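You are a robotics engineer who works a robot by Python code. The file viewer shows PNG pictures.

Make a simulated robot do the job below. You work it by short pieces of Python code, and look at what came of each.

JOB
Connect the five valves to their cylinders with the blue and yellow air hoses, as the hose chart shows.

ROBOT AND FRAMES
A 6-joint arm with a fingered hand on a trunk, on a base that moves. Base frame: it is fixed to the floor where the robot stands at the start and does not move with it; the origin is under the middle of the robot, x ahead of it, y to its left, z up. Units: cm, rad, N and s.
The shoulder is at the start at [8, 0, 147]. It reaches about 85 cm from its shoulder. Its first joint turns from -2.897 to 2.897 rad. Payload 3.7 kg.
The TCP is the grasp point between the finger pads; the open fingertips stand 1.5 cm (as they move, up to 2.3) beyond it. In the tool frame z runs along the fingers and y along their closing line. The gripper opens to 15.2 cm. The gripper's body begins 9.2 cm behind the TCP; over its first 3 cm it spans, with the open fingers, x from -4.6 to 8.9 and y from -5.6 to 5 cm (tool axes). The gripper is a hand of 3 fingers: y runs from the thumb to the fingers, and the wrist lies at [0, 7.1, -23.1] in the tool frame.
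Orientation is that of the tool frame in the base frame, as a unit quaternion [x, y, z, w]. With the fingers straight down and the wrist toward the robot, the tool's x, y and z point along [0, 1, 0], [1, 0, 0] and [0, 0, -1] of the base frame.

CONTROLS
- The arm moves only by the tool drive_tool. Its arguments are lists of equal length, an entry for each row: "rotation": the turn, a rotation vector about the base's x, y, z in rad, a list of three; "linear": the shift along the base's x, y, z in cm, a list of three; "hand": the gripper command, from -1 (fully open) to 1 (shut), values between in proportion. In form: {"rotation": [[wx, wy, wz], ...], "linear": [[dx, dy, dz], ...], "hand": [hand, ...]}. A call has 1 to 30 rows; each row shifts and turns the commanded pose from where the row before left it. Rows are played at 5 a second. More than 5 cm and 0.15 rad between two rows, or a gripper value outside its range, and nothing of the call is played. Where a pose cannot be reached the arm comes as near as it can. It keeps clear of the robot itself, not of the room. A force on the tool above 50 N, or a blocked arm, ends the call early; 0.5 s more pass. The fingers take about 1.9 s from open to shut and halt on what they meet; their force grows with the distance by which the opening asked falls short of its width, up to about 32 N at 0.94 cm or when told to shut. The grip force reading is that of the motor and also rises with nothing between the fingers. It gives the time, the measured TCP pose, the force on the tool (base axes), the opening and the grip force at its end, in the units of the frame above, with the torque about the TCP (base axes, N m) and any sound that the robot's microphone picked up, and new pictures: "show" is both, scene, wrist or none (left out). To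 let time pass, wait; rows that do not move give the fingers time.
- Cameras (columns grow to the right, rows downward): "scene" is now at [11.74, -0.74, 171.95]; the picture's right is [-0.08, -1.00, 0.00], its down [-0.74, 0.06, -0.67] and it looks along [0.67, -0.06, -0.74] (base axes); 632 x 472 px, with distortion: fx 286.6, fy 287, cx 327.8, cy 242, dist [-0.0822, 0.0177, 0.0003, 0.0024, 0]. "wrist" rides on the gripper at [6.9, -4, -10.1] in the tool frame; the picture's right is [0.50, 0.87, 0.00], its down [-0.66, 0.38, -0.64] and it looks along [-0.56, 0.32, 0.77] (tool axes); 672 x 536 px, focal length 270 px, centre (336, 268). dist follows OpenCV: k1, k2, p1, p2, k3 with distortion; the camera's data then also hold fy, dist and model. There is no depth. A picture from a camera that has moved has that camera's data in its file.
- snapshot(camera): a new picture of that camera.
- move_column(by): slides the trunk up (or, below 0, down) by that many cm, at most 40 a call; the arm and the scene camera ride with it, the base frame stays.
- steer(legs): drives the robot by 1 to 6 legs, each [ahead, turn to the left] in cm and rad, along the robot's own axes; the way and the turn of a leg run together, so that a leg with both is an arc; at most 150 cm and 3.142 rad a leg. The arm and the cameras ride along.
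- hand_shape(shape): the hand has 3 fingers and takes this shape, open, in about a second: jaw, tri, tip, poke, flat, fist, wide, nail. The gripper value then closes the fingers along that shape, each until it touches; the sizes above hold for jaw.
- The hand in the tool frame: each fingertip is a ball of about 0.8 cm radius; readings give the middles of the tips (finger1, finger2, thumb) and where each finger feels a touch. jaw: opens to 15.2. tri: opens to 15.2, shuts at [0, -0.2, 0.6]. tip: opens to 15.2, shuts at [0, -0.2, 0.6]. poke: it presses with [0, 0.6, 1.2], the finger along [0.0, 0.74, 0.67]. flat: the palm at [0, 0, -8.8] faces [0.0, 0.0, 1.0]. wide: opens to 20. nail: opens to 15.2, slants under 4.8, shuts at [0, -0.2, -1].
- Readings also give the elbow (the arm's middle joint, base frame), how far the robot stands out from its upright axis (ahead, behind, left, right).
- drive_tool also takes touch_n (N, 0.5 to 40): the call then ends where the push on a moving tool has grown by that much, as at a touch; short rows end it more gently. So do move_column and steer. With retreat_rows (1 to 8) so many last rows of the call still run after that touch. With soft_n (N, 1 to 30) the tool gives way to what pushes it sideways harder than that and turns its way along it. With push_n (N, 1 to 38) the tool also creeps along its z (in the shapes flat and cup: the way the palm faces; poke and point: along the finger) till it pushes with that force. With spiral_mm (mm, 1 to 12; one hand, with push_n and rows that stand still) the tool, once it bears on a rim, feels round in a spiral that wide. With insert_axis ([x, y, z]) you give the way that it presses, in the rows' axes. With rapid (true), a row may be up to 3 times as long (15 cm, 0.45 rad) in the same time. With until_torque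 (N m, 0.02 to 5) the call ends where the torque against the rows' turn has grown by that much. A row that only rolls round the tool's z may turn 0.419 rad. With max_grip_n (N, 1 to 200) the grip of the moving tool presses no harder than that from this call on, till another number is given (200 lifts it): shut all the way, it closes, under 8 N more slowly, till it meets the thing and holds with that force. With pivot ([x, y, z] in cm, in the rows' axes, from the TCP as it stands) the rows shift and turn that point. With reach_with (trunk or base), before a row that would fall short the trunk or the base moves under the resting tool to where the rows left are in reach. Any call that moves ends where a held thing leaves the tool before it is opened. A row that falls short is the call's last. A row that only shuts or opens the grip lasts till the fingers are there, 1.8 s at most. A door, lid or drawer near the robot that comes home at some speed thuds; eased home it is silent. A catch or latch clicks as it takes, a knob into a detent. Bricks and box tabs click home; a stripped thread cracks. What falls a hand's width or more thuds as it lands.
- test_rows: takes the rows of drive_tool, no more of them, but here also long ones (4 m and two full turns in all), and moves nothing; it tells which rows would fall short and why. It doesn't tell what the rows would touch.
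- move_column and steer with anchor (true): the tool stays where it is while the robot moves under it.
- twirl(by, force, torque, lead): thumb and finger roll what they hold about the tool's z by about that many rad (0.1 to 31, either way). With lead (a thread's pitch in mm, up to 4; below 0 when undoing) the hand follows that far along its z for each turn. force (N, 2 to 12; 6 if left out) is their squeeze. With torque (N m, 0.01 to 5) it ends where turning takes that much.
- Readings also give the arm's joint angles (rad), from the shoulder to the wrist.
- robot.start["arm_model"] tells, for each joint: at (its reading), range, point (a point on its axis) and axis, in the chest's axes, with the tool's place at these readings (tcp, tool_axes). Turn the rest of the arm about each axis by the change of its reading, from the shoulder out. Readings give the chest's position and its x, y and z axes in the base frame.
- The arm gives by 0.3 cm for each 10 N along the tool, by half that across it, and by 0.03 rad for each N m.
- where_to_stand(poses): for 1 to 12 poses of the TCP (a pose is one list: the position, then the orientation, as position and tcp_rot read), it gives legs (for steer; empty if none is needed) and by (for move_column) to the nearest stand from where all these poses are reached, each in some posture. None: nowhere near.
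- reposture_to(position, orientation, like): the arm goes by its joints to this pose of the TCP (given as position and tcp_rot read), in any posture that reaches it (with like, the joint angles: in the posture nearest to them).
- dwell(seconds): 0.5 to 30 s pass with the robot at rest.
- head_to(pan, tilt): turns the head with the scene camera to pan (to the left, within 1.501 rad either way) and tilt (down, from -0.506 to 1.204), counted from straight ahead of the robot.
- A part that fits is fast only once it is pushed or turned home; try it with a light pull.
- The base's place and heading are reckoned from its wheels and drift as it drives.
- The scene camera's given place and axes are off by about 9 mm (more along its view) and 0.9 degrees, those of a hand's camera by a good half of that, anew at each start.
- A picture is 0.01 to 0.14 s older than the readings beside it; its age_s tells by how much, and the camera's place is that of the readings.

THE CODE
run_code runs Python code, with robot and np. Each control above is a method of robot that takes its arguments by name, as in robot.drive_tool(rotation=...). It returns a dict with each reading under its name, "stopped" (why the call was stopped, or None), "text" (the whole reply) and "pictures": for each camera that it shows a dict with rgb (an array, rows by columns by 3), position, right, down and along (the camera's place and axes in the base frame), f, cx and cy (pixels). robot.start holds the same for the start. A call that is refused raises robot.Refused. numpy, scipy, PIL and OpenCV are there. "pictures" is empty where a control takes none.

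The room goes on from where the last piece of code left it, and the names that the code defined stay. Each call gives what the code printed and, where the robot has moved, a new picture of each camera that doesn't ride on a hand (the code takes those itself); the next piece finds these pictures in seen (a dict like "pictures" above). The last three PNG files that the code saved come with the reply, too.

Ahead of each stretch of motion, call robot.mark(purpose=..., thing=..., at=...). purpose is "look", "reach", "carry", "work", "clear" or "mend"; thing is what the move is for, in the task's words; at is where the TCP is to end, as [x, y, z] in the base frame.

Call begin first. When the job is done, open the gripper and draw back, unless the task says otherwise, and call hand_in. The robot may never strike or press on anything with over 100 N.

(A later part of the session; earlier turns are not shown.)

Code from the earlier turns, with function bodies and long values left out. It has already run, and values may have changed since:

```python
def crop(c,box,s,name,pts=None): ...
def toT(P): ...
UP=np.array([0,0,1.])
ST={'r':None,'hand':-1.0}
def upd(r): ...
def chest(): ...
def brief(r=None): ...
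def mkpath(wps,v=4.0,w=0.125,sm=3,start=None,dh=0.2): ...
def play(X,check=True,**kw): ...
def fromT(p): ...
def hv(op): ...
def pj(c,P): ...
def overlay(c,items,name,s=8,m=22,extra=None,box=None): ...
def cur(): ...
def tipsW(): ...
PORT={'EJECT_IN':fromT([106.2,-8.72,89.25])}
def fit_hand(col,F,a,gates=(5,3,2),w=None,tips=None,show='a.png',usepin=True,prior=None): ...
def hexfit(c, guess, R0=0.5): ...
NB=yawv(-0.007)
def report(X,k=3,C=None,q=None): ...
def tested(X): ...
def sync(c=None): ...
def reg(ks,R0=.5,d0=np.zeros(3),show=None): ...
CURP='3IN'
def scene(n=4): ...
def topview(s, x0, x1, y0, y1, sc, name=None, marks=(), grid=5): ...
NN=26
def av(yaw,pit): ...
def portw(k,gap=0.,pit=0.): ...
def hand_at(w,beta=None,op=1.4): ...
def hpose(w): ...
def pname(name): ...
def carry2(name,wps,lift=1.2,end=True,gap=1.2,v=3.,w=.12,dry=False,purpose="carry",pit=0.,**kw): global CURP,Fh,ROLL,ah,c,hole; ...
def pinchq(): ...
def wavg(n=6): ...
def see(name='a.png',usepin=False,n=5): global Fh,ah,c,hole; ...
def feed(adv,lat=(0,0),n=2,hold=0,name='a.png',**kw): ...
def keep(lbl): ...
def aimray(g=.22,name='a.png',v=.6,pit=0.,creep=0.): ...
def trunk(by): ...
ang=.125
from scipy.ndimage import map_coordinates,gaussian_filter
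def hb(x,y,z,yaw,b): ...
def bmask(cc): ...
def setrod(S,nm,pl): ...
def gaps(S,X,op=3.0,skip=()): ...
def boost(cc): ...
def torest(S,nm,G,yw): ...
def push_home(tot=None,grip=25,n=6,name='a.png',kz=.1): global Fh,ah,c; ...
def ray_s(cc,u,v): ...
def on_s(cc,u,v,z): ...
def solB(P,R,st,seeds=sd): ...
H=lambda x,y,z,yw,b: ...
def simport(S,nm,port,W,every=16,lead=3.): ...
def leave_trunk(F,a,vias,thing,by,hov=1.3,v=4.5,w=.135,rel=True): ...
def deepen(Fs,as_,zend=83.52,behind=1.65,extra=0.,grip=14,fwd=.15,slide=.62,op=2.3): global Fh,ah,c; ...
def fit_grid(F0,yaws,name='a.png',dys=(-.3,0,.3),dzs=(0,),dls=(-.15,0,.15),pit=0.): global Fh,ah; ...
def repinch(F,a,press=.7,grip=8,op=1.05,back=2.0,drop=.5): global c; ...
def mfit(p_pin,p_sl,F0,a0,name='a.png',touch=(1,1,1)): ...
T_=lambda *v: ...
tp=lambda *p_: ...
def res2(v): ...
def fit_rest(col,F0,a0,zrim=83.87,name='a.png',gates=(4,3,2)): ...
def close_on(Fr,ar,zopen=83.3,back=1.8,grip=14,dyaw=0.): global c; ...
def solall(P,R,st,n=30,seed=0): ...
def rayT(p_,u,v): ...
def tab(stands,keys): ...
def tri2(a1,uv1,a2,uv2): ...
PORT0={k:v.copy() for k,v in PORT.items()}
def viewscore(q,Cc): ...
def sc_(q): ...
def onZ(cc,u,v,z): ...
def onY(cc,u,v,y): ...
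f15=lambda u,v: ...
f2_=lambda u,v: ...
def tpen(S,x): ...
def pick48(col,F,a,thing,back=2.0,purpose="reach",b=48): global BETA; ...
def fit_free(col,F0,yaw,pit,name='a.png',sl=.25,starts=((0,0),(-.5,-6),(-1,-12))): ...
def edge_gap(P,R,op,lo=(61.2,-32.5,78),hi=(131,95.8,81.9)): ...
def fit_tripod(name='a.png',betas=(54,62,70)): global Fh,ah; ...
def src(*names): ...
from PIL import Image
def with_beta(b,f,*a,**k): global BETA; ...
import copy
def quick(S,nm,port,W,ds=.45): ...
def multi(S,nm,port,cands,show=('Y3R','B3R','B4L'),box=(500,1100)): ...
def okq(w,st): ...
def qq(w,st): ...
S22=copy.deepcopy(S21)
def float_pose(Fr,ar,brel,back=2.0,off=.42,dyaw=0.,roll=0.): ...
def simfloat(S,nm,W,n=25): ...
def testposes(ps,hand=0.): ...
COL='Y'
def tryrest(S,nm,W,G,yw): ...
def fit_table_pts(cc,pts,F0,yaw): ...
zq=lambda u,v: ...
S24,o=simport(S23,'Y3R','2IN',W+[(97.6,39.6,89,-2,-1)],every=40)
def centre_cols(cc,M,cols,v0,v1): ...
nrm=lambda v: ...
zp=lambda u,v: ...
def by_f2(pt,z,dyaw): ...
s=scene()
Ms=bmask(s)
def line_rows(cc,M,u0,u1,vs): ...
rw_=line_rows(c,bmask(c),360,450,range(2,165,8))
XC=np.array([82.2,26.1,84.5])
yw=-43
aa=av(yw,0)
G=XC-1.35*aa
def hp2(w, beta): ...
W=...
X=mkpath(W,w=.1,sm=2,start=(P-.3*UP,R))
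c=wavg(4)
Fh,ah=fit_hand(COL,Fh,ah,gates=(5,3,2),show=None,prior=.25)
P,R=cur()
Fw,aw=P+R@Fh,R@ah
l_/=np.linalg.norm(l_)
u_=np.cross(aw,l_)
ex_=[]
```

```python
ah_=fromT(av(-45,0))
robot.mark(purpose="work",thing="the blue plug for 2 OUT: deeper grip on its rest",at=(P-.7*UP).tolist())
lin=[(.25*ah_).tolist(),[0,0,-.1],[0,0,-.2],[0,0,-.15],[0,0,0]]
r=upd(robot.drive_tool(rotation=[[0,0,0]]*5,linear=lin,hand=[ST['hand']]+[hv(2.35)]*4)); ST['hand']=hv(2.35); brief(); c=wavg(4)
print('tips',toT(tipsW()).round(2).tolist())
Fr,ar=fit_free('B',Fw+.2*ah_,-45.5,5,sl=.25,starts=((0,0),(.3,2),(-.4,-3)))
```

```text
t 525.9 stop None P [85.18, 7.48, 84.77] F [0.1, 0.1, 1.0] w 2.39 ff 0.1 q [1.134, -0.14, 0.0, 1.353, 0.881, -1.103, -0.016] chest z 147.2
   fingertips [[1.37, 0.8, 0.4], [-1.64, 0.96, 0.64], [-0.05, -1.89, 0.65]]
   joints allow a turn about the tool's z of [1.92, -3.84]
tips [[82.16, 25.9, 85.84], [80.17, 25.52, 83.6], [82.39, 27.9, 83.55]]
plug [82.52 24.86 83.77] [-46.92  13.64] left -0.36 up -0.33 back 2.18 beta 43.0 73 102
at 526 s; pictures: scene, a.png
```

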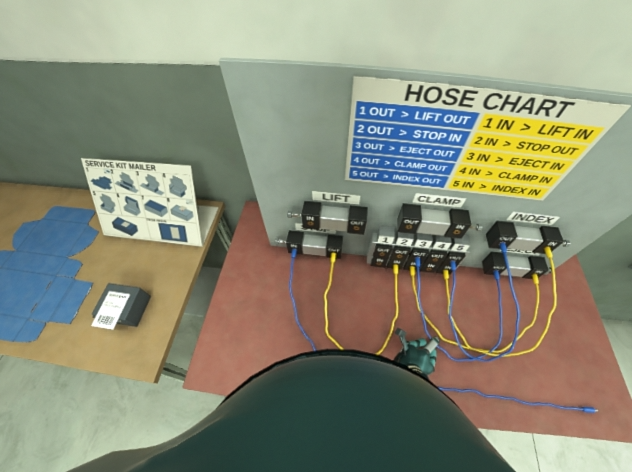

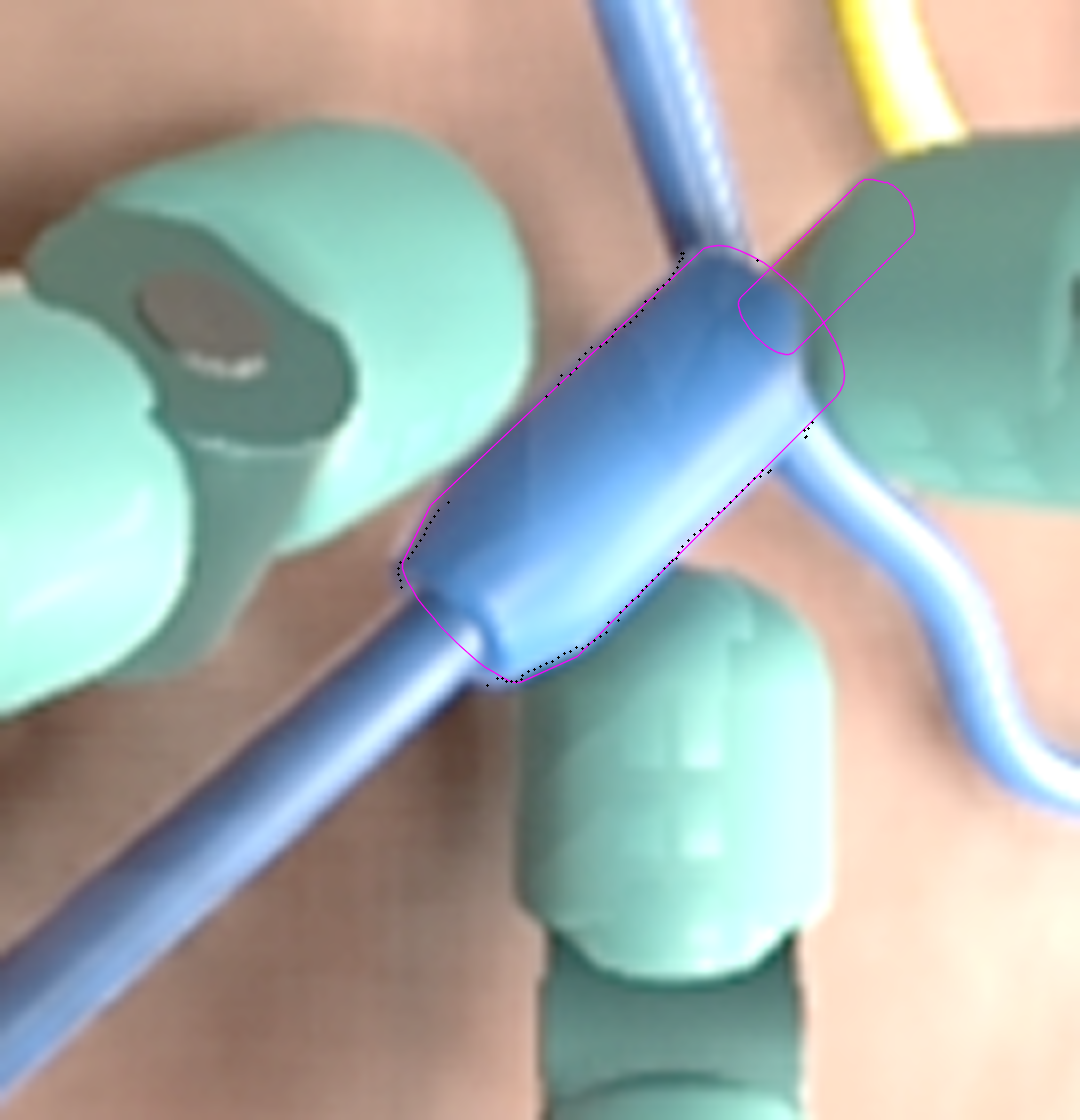

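```python
Pg,Rg=float_pose(Fr,ar,53.5,back=2.15,off=.36); l_=np.cross(UP,ar); l_/=np.linalg.norm(l_); Pg=Pg+.25*l_
X=mkpath([(Pg+.3*UP,Rg,None,.35)],sm=1,w=.06); report(X,1)
r=play(tested(X)); brief(); c=wavg(4); print('tips',toT(tipsW()).round(2).tolist())
Fr,ar=fit_free('B',Fr,-46.5,12,sl=.25,starts=((0,0),(.3,2),(-.3,-3)))
```

```text
[[ 1.13 -0.14  1.35  0.88 -1.1  -0.02  0.   81.29 26.73 84.73 22.89  0.78]
 [ 1.14 -0.15  1.31  0.94 -1.04 -0.09  0.   81.25 26.72 84.57 22.95  0.61]
 [ 1.14 -0.15  1.28  1.   -0.99 -0.17  0.   81.21 26.71 84.41 22.93  0.45]
 [ 1.14 -0.16  1.23  1.07 -0.94 -0.26  0.   81.18 26.71 84.25 22.91  0.29]
 [ 1.14 -0.15  1.18  1.16 -0.89 -0.37  0.   81.14 26.7  84.09 22.9   0.05]
 [ 1.14 -0.15  1.18  1.16 -0.89 -0.37  0.   81.14 26.7  84.09 22.9   0.05]]
t 527.2 stop None P [85.21, 7.47, 84.19] F [-0.6, -0.5, 3.5] w 2.24 ff 0.1 q [1.136, -0.157, 0.0, 1.185, 1.157, -0.89, -0.361] chest z 147.2
   fingertips [[1.72, 1.04, 0.63], [-1.64, 0.96, 0.64], [0.03, -2.05, 0.65]]
   touch [None, [-3.83, 1.38, -0.62], None]
   joints allow a turn about the tool's z of [1.222, -3.316]
tips [[82.07, 25.71, 85.77], [80.13, 25.43, 83.05], [82.63, 27.79, 82.98]]
plug [82.3  24.7  83.71] [-51.85   8.91] left -0.46 up 0.37 back 2.15 beta 58.5 73 123
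at 527 s; pictures: scene, a.png
```

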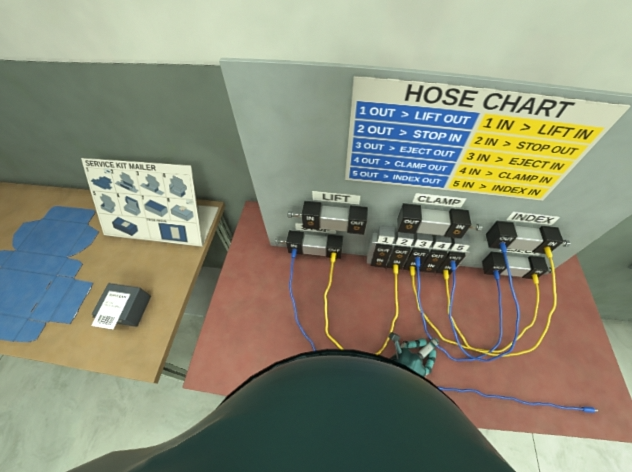

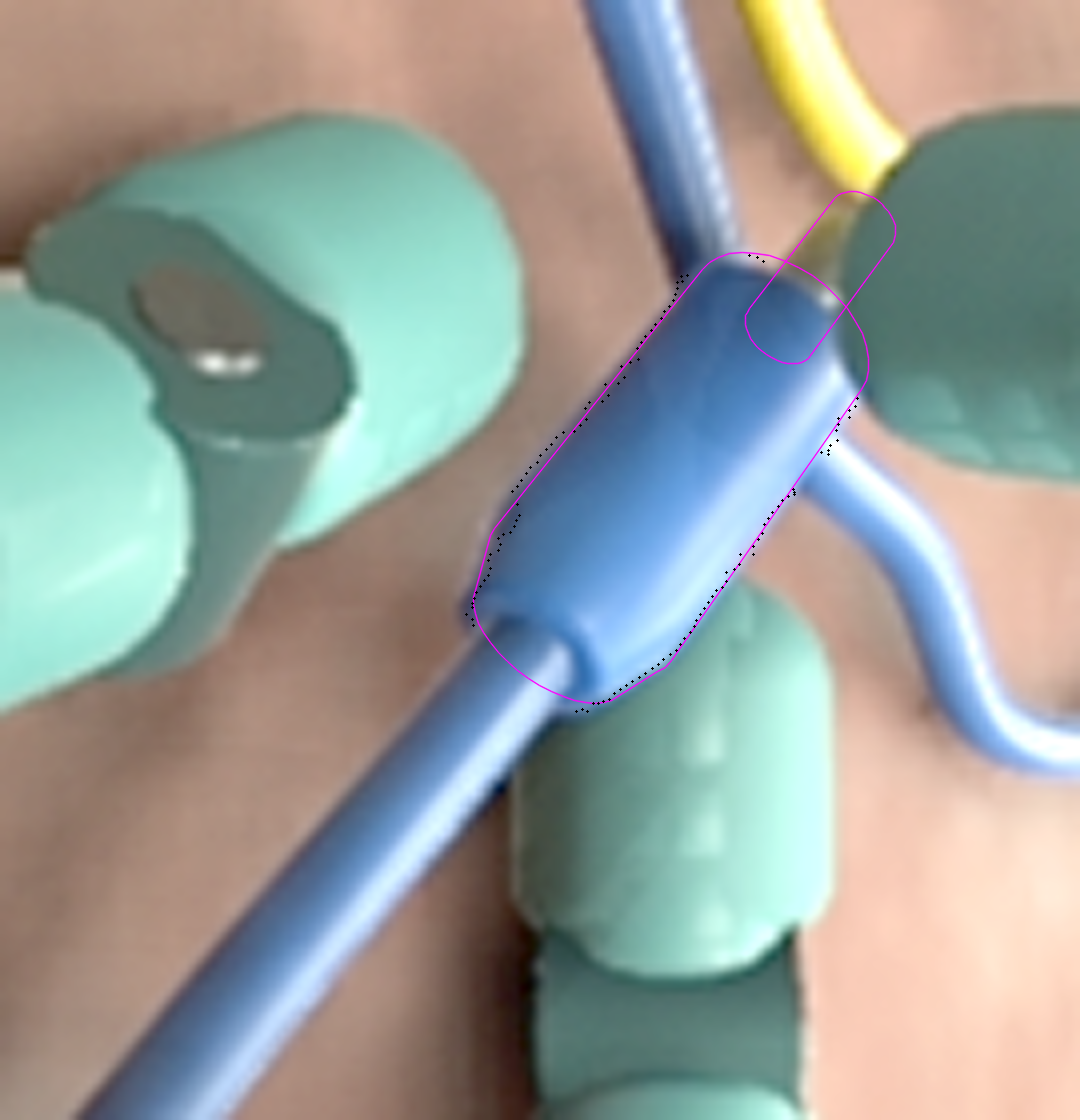

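```python
ah_=fromT(av(-47,0))
lin=[(-.08*ah_).tolist(),[0,0,-.1],[0,0,-.1],[0,0,0],[0,0,0]]
r=upd(robot.drive_tool(rotation=[[0,0,0]]*5,linear=lin,hand=[hv(2.0),hv(1.6)]+[1.]*3,max_grip_n=14)); ST['hand']=1.; brief(); c=wavg(4)
fit_tripod(); keep('tripod'); print('tips',toT(tipsW()).round(2).tolist())
```

```text
t 528.7 stop None P [85.18, 7.5, 84.0] F [-0.5, 1.5, 4.0] w 1.94 ff 14.1 q [1.136, -0.154, 0.0, 1.175, 1.159, -0.887, -0.368] chest z 147.2
   mean force [0.04, 1.0, 3.26]
   fingertips [[1.15, 0.6, 0.29], [-1.06, 0.63, 0.41], [0.0, -1.39, 0.4]]
   touch [[0.71, 0.31, 0.58], [-0.54, 0.34, 0.37], [-0.07, -0.86, 0.26]]
   joints allow a turn about the tool's z of [1.222, -3.316]
inhand F [0.31 0.33 1.79] a [0.23 0.28 0.93] beta 70.0 lat -7.4 d [1.32 1.26 1.25] back [1.14 1.52 1.86] n 59 12 rms 0.28
d23 2.28 offset(touch) 0.27 offset(fit) 0.55 top 1.3 True
world [82.3  25.35 83.65] [-54.35  -2.83]
tips [[81.72, 26.25, 85.03], [80.46, 25.94, 83.23], [82.1, 27.53, 83.15]]
at 529 s; pictures: scene, a.png
```

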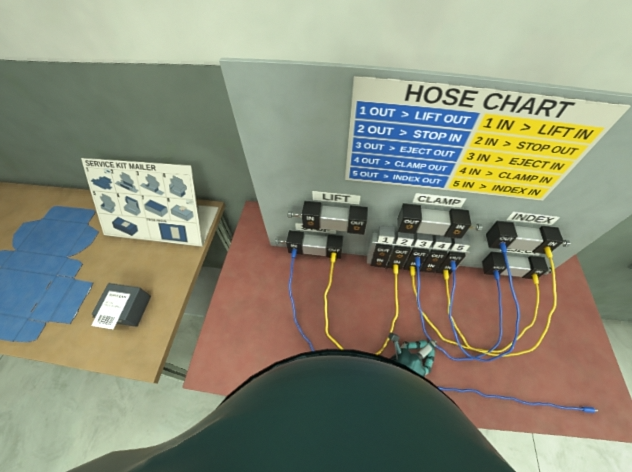

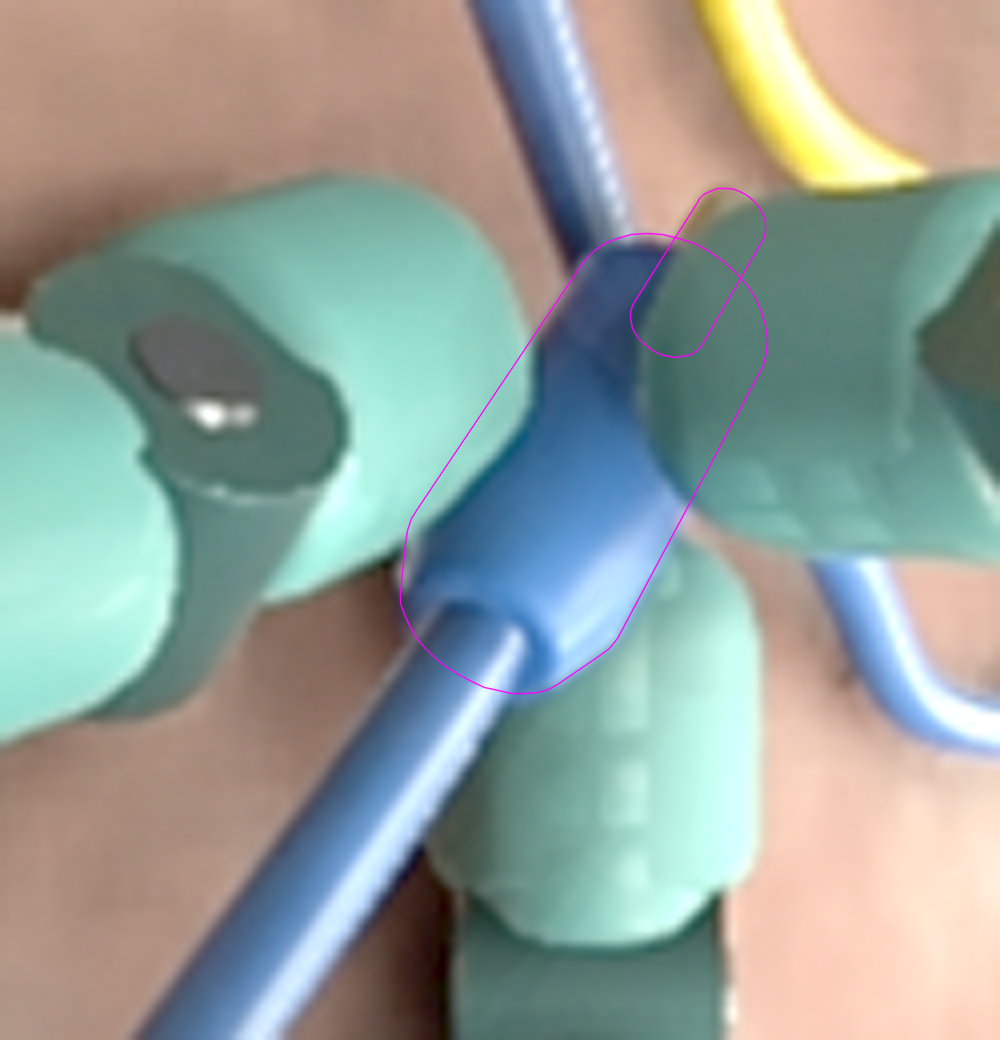

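```python
for k in PORT: PORT[k]=PORT0[k]+fromT([-.16,.15,-.03])
S25=copy.deepcopy(S24); P,R=cur(); Fw,aw=toT(P+R@Fh),toT(R@ah)
setrod(S25,'B3',[tuple(S22.x[S22.names.index('B3')*NN]),(103.6,70.4,89.2),(98,70,88.2),(90,68,85.3),(83,64.3,83),(76.5,58),(72.8,50),(72.3,42),(74.8,35),(78.5,30,83.1),tuple(Fw-2.86*aw),tuple(Fw)])
setrod(S25,'B4',[(66.5,52.2,82.56),(66.5,49.3,82.56),(67.2,42),(69,35),(70.7,28.3),(70.4,20),(70.4,14),(69.4,8),(68.7,-3),(68.4,-16.6,82.56),(68.4,-19.5,82.56)])
S25.clamp('B3R',Fw,aw)
s=scene(); crop(s,(220,200,632,440),3.5,'b.png',pj(s,np.array([fromT(p_) for p_ in S25.x])))
W=[(83.5,26,90,-44,0),(91,31,96.5,-24,3),(97,38,96,-3,2)]
S26,o=simport(S25,'B3R','2OUT',W,every=14); S26.draw('a.png',o[:,:3])
carry2('2OUT',W+[portw('2OUT',3.3,1)],lift=1.8,v=3.5,gap=2.0,dry=True)
Xt=mkpath([(*hpose(w),None,3.5) for w in W+[portw('2OUT',3,1),portw('2OUT',-1.3)]]); print(gaps(S25,Xt,op=1.2,skip=('B3',))); _=tested(Xt)
```

```text
B3 len 71.6
B4 len 72.3
   x    y    z  yaw pit | axial left up  Mnose Myaw gap_mm
[[  81   27   84  -54   -3  -34 -109  -40  210  -52   -1]
 [  83   26   88  -47   -1   -8    3  -34  223 -119   21]
 [  85   27   91  -41    1   -3    0  -35  269 -116   42]
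 [  88   29   94  -33    2   -4   -1  -36  294 -106   48]
 [  90   31   96  -25    3   -8    1  -39  323 -115   58]
 [  93   34   96  -16    3   -2   -6  -34  299  -54   53]
 [  96   37   96   -7    2   -2   -8  -32  286  -33   53]
 [  98   37   94   -2    2   -7   -3  -33  264  -82   33]
 [ 102   37   92    0    0  -14    4  -36  254 -139    8]
 [ 103   37   92    0    0  -12    3  -36  259 -130    7]]
gap at home [np.float64(0.0), np.float64(-0.3)]
{'B4L': [67.0, 52.0, 83.0, 97.0], 'B4R': [68.0, -19.0, 83.0, -94.0]}
[[  1.13  -0.15   1.15   1.17  -0.88  -0.38   0.    81.15  26.78  83.75  23.47   0.21]
 [  1.13  -0.16   1.2    1.15  -0.89  -0.35   0.    81.15  26.78  84.41  23.47   0.88]
 [  1.15  -0.18   1.29   1.1   -0.97  -0.3    0.    81.61  26.59  86.37  23.01   2.77]
 [  1.18  -0.13   1.39   1.07  -1.21  -0.29   0.    84.36  26.71  90.57  20.28   6.62]
 [  1.1   -0.09   1.48   1.05  -1.37  -0.26   0.    88.64  29.2   94.59  16.02  10.47]
 [  0.99  -0.02   1.46   1.04  -1.48  -0.27   0.    92.78  32.83  96.5   11.83  12.34]
 [  0.87   0.1    1.3    1.03  -1.54  -0.35   0.    96.53  36.47  95.7    8.05  11.58]
 [  0.81   0.27   0.97   1.01  -1.49  -0.48   0.    99.91  36.69  93.     4.66   8.98]
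 [  0.79   0.34   0.85   1.01  -1.45  -0.51   0.   101.24  36.42  92.34   3.33   8.37]
 [  0.79   0.34   0.85   1.01  -1.45  -0.51   0.   101.24  36.42  92.34   3.33   8.37]]
[-0.1 -0.7  0.6  2.6  3.9  4.3  4.6  4.5  4.2  3.2  1.5 -0.6 -0.9 -0.9]
at 529 s; pictures: scene, b.png, a.png
```

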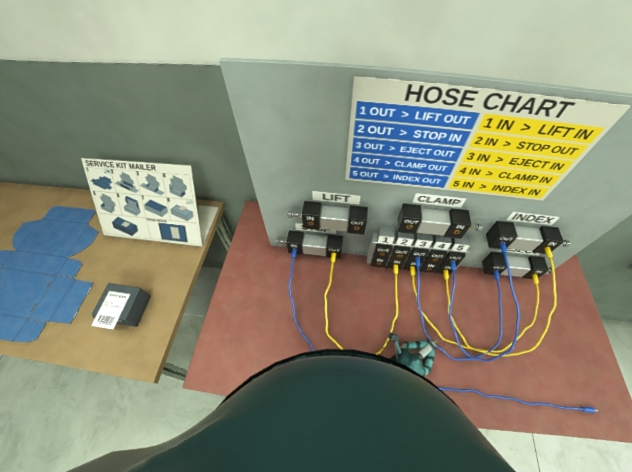

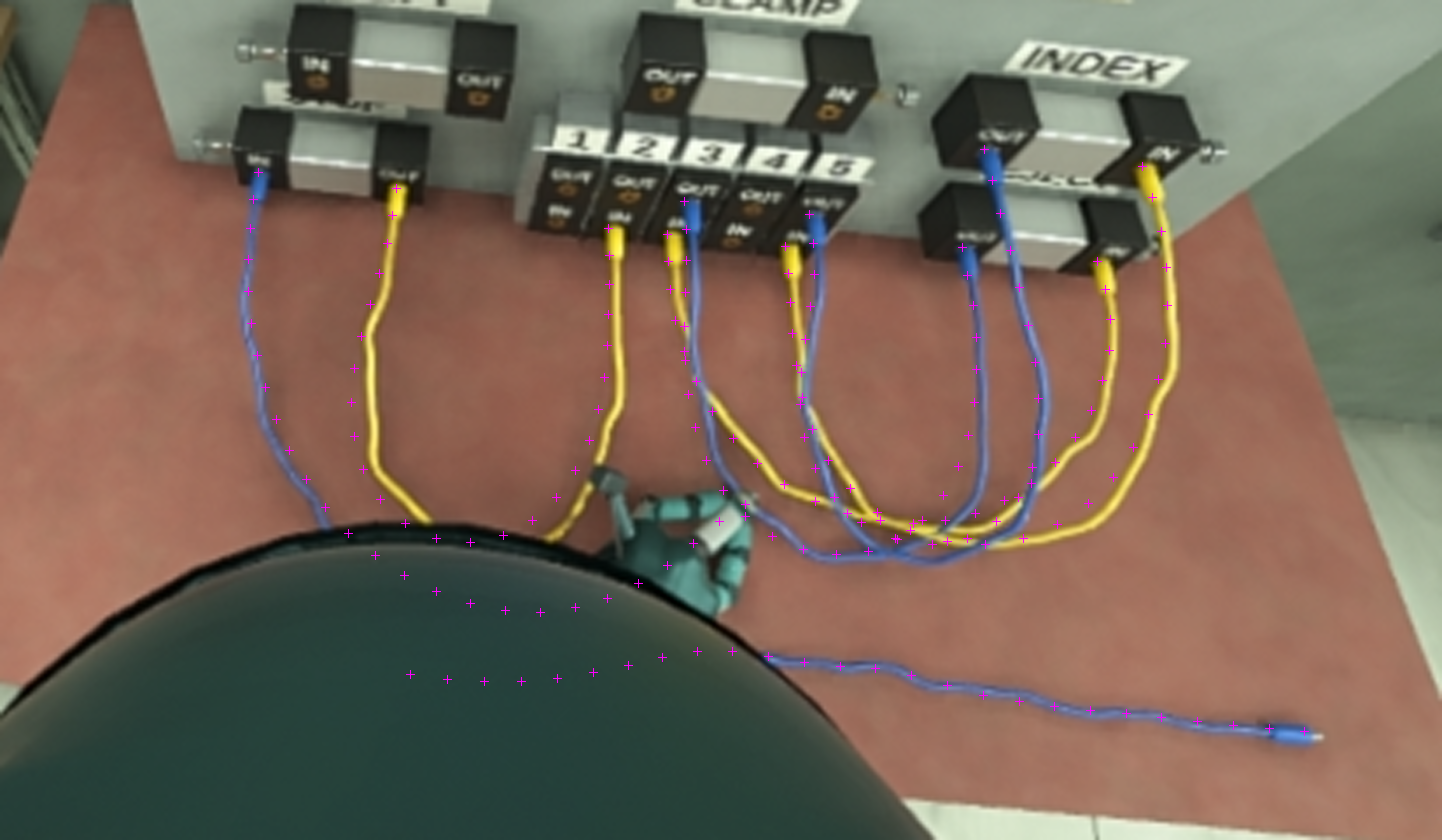

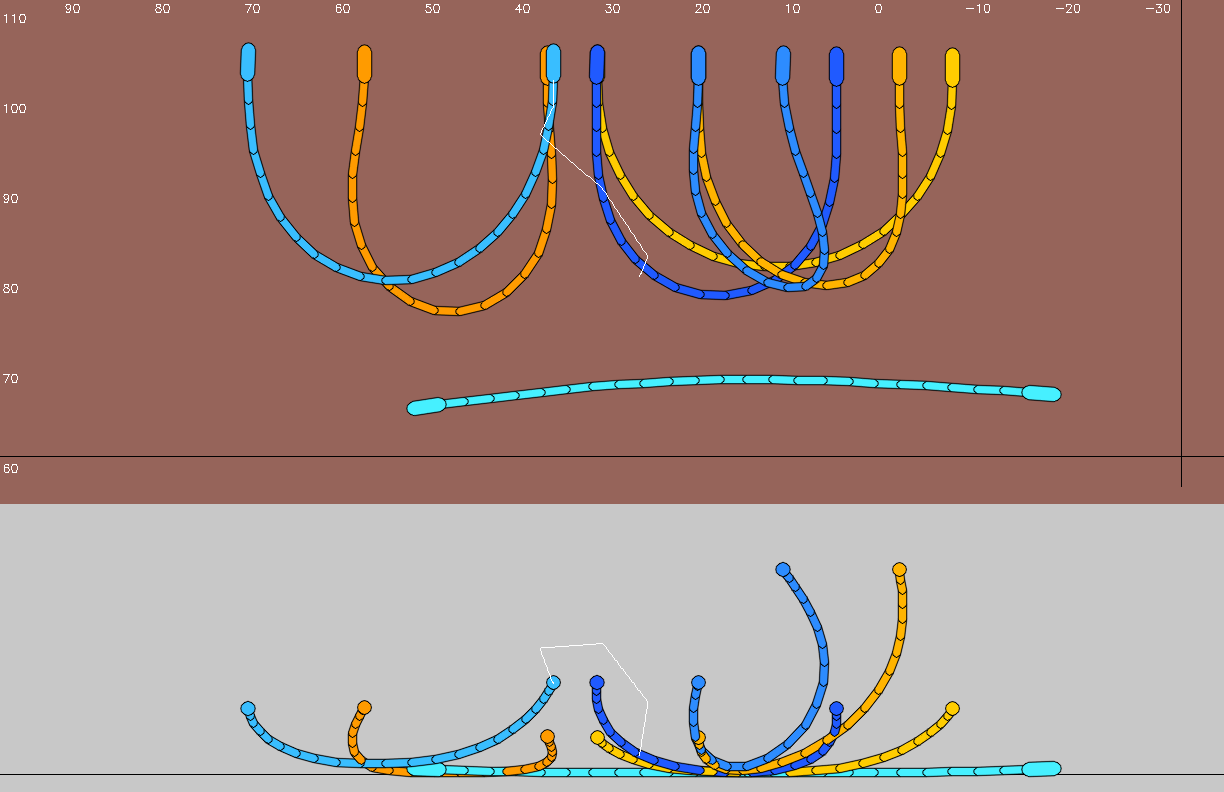

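```python
W=[(82.5,26.5,89.5,-47,0),(90,31,96.5,-24,3),(97,38.3,97.6,-2,2)]
ok=carry2('2OUT',W,lift=2.2,v=3.6,end=False)
if ok:
    trunk(-5); C,Rb=chest(); c=sync()
    carry2('2OUT',[portw('2OUT',3.4,1)+[0,.5,.2,0,0]],lift=0,v=1.5,gap=2.0)
    d=reg(['1IN','1OUT','2OUT'],show='b.png')
```

```text
t 532.1 stop None P [103.18, 14.98, 97.99] F [0.6, 0.5, 0.3] w 1.75 ff 9.7 q [0.845, 0.098, 0.0, 1.396, 1.026, -1.628, -0.297] chest z 147.2
   fingertips [[1.15, 0.6, 0.29], [-1.16, 0.66, 0.48], [0.07, -1.41, 0.5]]
   touch [[0.57, 0.32, 0.64], [-0.57, 0.23, 0.41], [-0.13, -0.89, 0.45]]
   joints allow a turn about the tool's z of [3.142, -2.618]
inhand F [0.34 0.33 1.91] a [0.29 0.27 0.92] beta 67.4 lat -5.3 d [1.4  1.29 1.3 ] back [1.19 1.66 1.85] n 59 11 rms 0.35
t 533.3 stop None P [103.32, 15.01, 92.87] F [0.1, 0.4, 0.4] w 1.75 ff 9.8 q [0.845, 0.098, 0.0, 1.391, 1.026, -1.627, -0.298] chest z 142.3
   fingertips [[1.15, 0.6, 0.29], [-1.16, 0.66, 0.48], [0.07, -1.41, 0.5]]
   touch [[0.64, 0.35, 0.62], [-0.71, 0.26, 0.43], [-0.18, -0.96, 0.33]]
t 534.9 stop None P [106.84, 12.49, 92.5] F [-0.7, 0.5, 1.2] w 1.66 ff 9.7 q [0.768, 0.232, 0.0, 1.267, 0.962, -1.587, -0.194] chest z 142.3
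   fingertips [[1.1, 0.57, 0.37], [-1.16, 0.66, 0.48], [0.07, -1.41, 0.5]]
   touch [[0.59, 0.35, 0.61], [-0.67, 0.27, 0.41], [-0.19, -0.86, 0.41]]
   joints allow a turn about the tool's z of [2.967, -2.618]
inhand F [0.31 0.37 1.9 ] a [0.26 0.29 0.92] beta 68.2 lat -7.3 d [1.3  1.31 1.3 ] back [1.15 1.6  1.87] n 61 4 rms 0.25
hole [106.38  36.46  92.16] tip-hole [-2.   -0.02 -0.03] axis [ 1.   -0.04 -0.02]
d23 2.41 offset(touch) 0.16 offset(fit) 0.51 top 1.24 True
shift [-0.08 -0.04  0.05] res [ 0.7 -0.1 -0.5 -0.3 -0.   0.6]
at 535 s; pictures: scene, a.png, b.png
```

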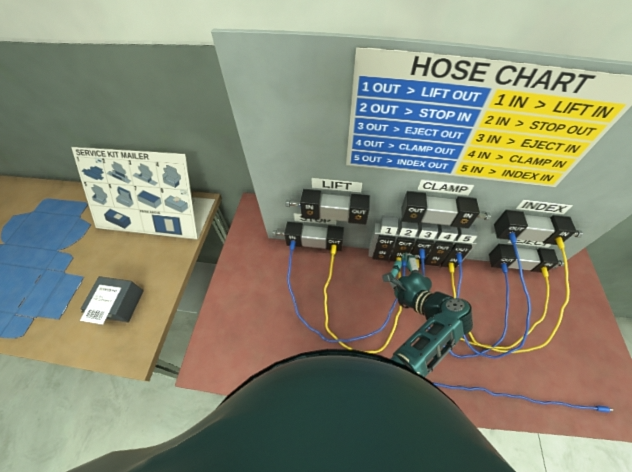

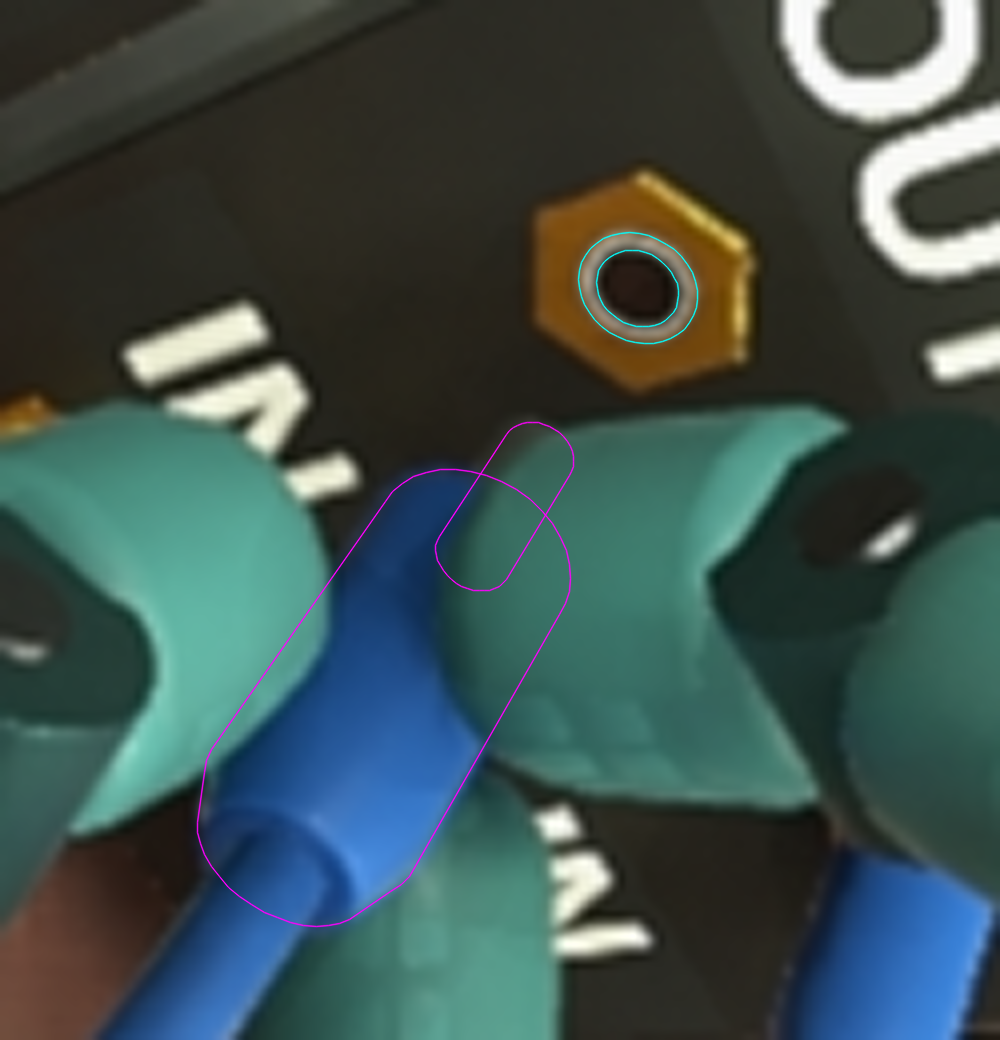

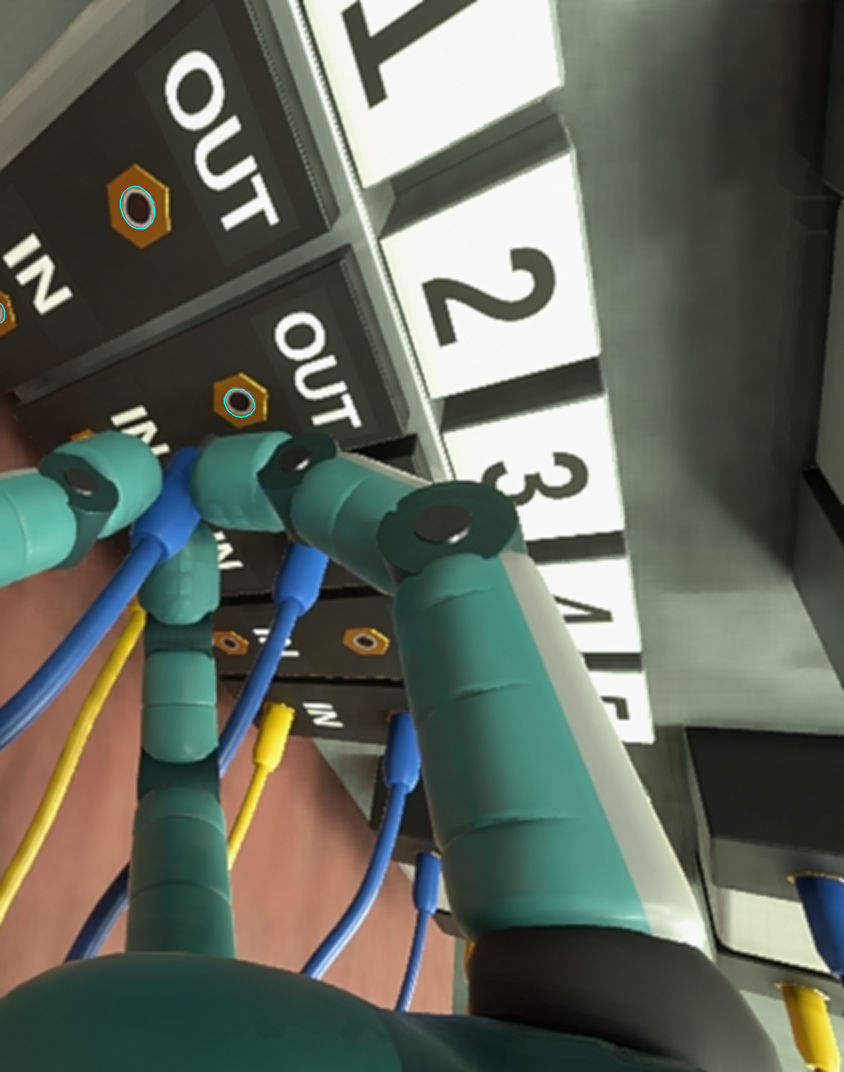

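```python
hole=hexfit(c,PORT['2OUT']+d,.4); print(toT(hole))
aimray(.3)
```

```text
[106.29  36.5   92.21]
t 535.9 stop None P [108.38, 12.17, 92.72] F [-0.1, 0.9, 0.7] w 1.66 ff 9.9 q [0.752, 0.288, 0.0, 1.166, 0.983, -1.571, -0.244] chest z 142.3
   fingertips [[1.1, 0.57, 0.37], [-1.16, 0.66, 0.48], [0.07, -1.41, 0.5]]
   touch [[0.62, 0.34, 0.64], [-0.72, 0.23, 0.41], [-0.15, -0.88, 0.43]]
   joints allow a turn about the tool's z of [3.142, -2.618]
inhand F [0.29 0.36 1.9 ] a [0.25 0.29 0.93] beta 68.9 lat -7.2 d [1.31 1.3  1.3 ] back [1.16 1.58 1.86] n 60 0 rms 0.18
t 535.9 hole [106.3   36.62  92.31] px [359.23 217.27] tip-hole [-0.36  0.01 -0.03] px [-2.71  3.5 ] axis [ 1.   -0.01 -0.01] F [-0.3   0.85  0.7 ]
d23 2.41 offset(touch) 0.14 offset(fit) 0.51 top 1.24 True
at 536 s; pictures: scene, a.png
```

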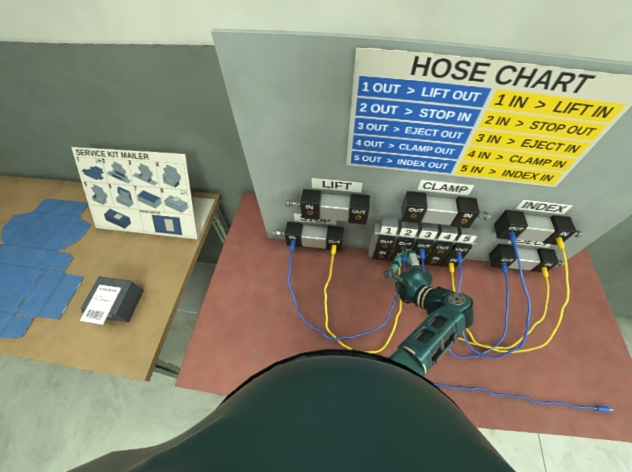

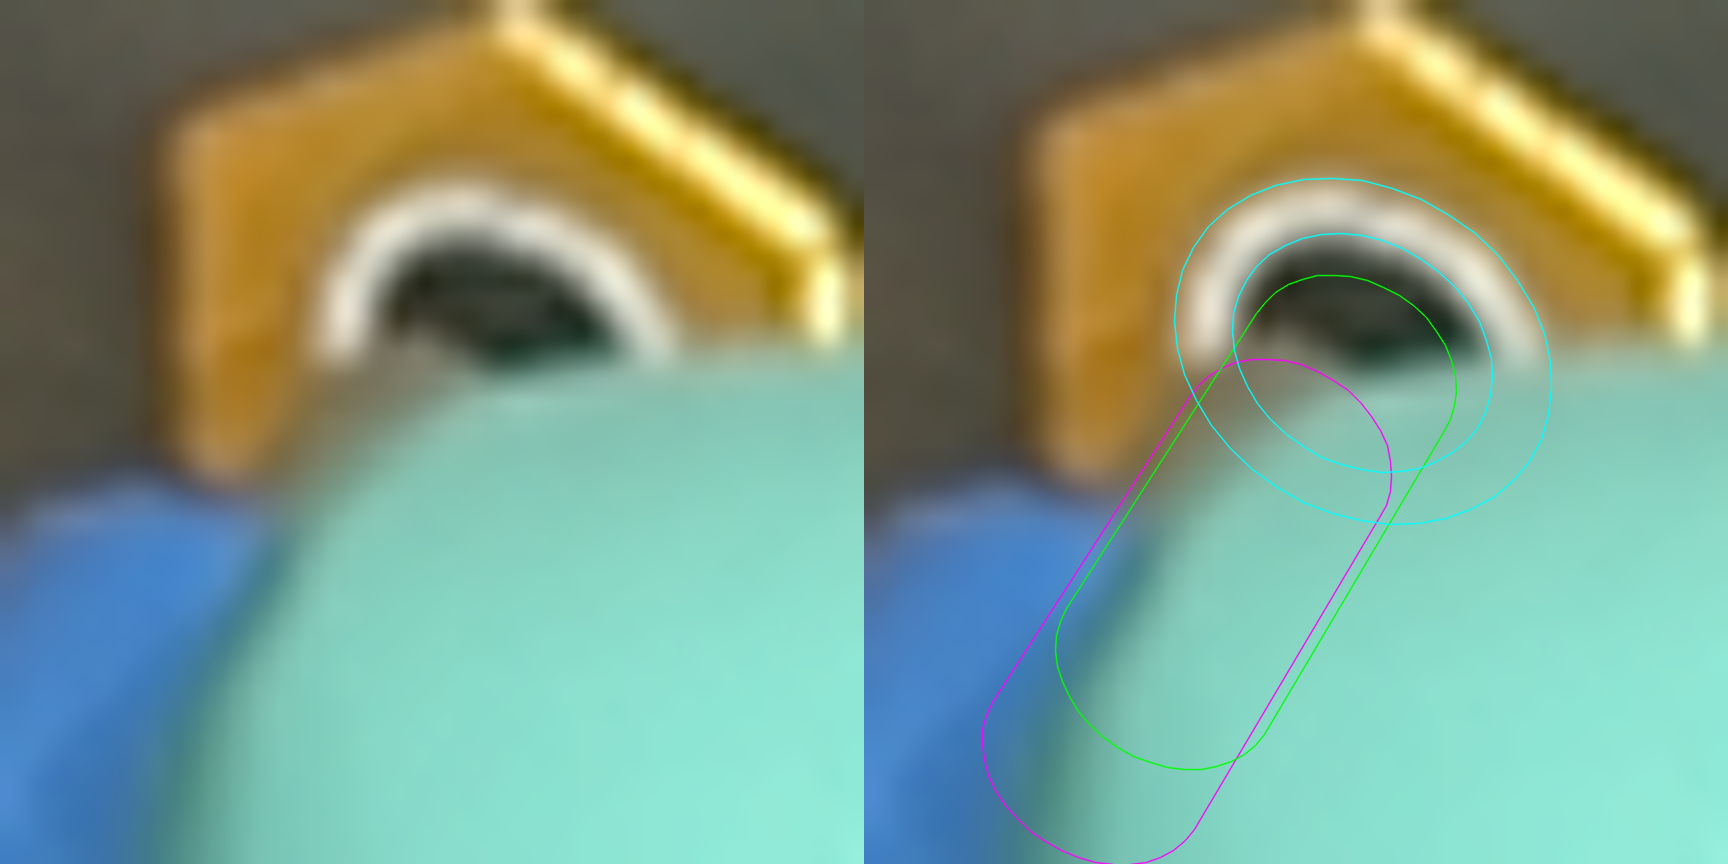

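```python
robot.mark(purpose="work",thing="plug in: "+pname(CURP),at=(cur()[0]+1.6*NB).tolist())
feed(.5,(-.04,.02))
```

```text
t 536.8 stop None P [108.75, 12.12, 92.59] F [-4.7, 1.4, -0.5] w 1.66 ff 13.6 q [0.747, 0.298, 0.0, 1.154, 0.983, -1.564, -0.241] chest z 142.22
   fingertips [[0.96, 0.62, 0.41], [-1.11, 0.64, 0.51], [0.07, -1.41, 0.5]]
   touch [[0.57, 0.28, 0.63], [-0.65, 0.34, 0.43], [-0.09, -0.85, 0.45]]
   joints allow a turn about the tool's z of [3.142, -2.618]
inhand F [0.26 0.34 1.84] a [0.22 0.29 0.93] beta 70.1 lat -7.9 d [1.19 1.27 1.29] back [1.1  1.46 1.79] n 56 0 rms 0.2
t 536.8 hole [106.3   36.62  92.35] px [356.48 219.33] tip-hole [-0.12 -0.08 -0.05] px [-0.81  2.62] axis [ 1.   -0.02 -0.04] F [-4.9   0.29 -0.5 ]
d23 2.37 offset(touch) 0.2 offset(fit) 0.52 top 1.14 True
at 537 s; pictures: scene, a.png
```

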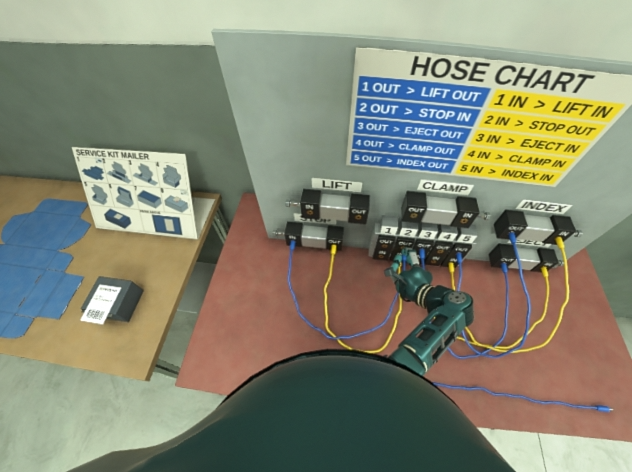

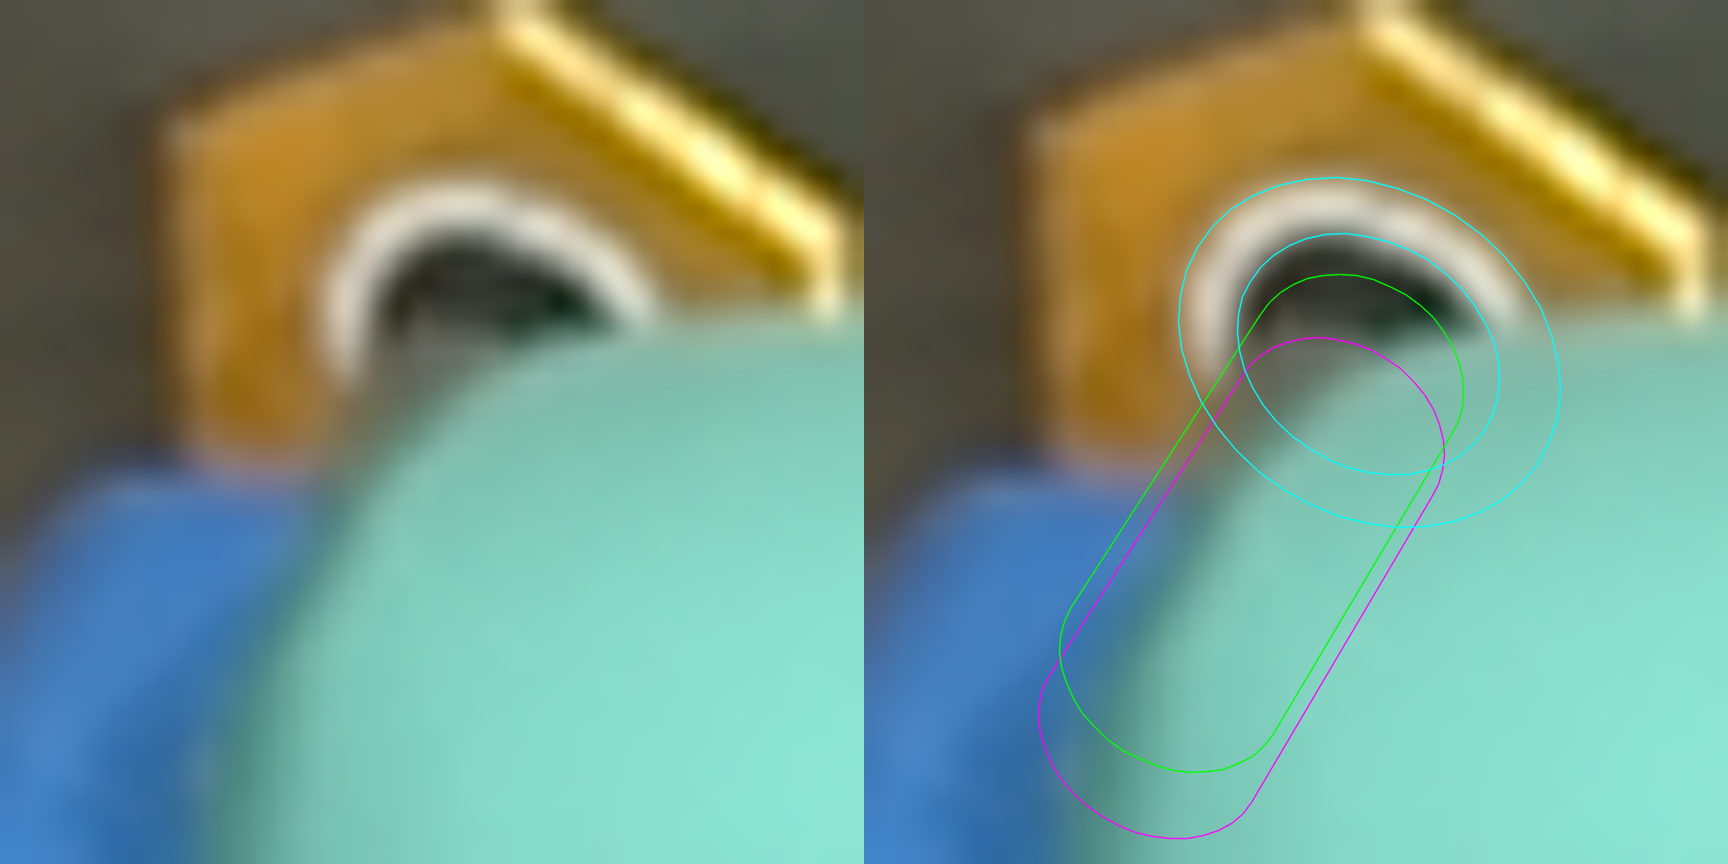

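```python
e=fromT([0,.14,.03])
lin=[(-.24*NB).tolist(),(e-.03*NB).tolist(),[0,0,0],(.2*NB).tolist(),(.2*NB).tolist()]
r=upd(robot.drive_tool(rotation=[[0,0,0]]*5,linear=lin,hand=[ST['hand']]*5)); brief(); see('a.png'); pinchq()
```

```text
t 538.3 stop None P [108.91, 12.15, 92.78] F [-2.7, 0.4, -0.3] w 1.54 ff 13.8 q [0.742, 0.298, 0.0, 1.157, 0.984, -1.56, -0.239] chest z 142.23
   fingertips [[0.96, 0.62, 0.41], [-1.08, 0.74, 0.48], [0.07, -1.41, 0.5]]
   touch [[0.6, 0.32, 0.72], [-0.75, 0.31, 0.35], [-0.07, -0.93, 0.41]]
   joints allow a turn about the tool's z of [3.142, -2.618]
inhand F [0.26 0.36 1.9 ] a [0.24 0.3  0.92] beta 69.0 lat -8.2 d [1.22 1.29 1.27] back [1.14 1.52 1.88] n 55 0 rms 0.18
t 538.3 hole [106.3   36.58  92.33] px [355.17 223.77] tip-hole [0.1  0.06 0.08] px [ 1.32 -2.23] axis [ 1.   -0.03 -0.01] F [-2.72 -0.23 -0.3 ]
d23 2.44 offset(touch) 0.13 offset(fit) 0.44 top 1.14 True
at 538 s; pictures: scene, a.png
```

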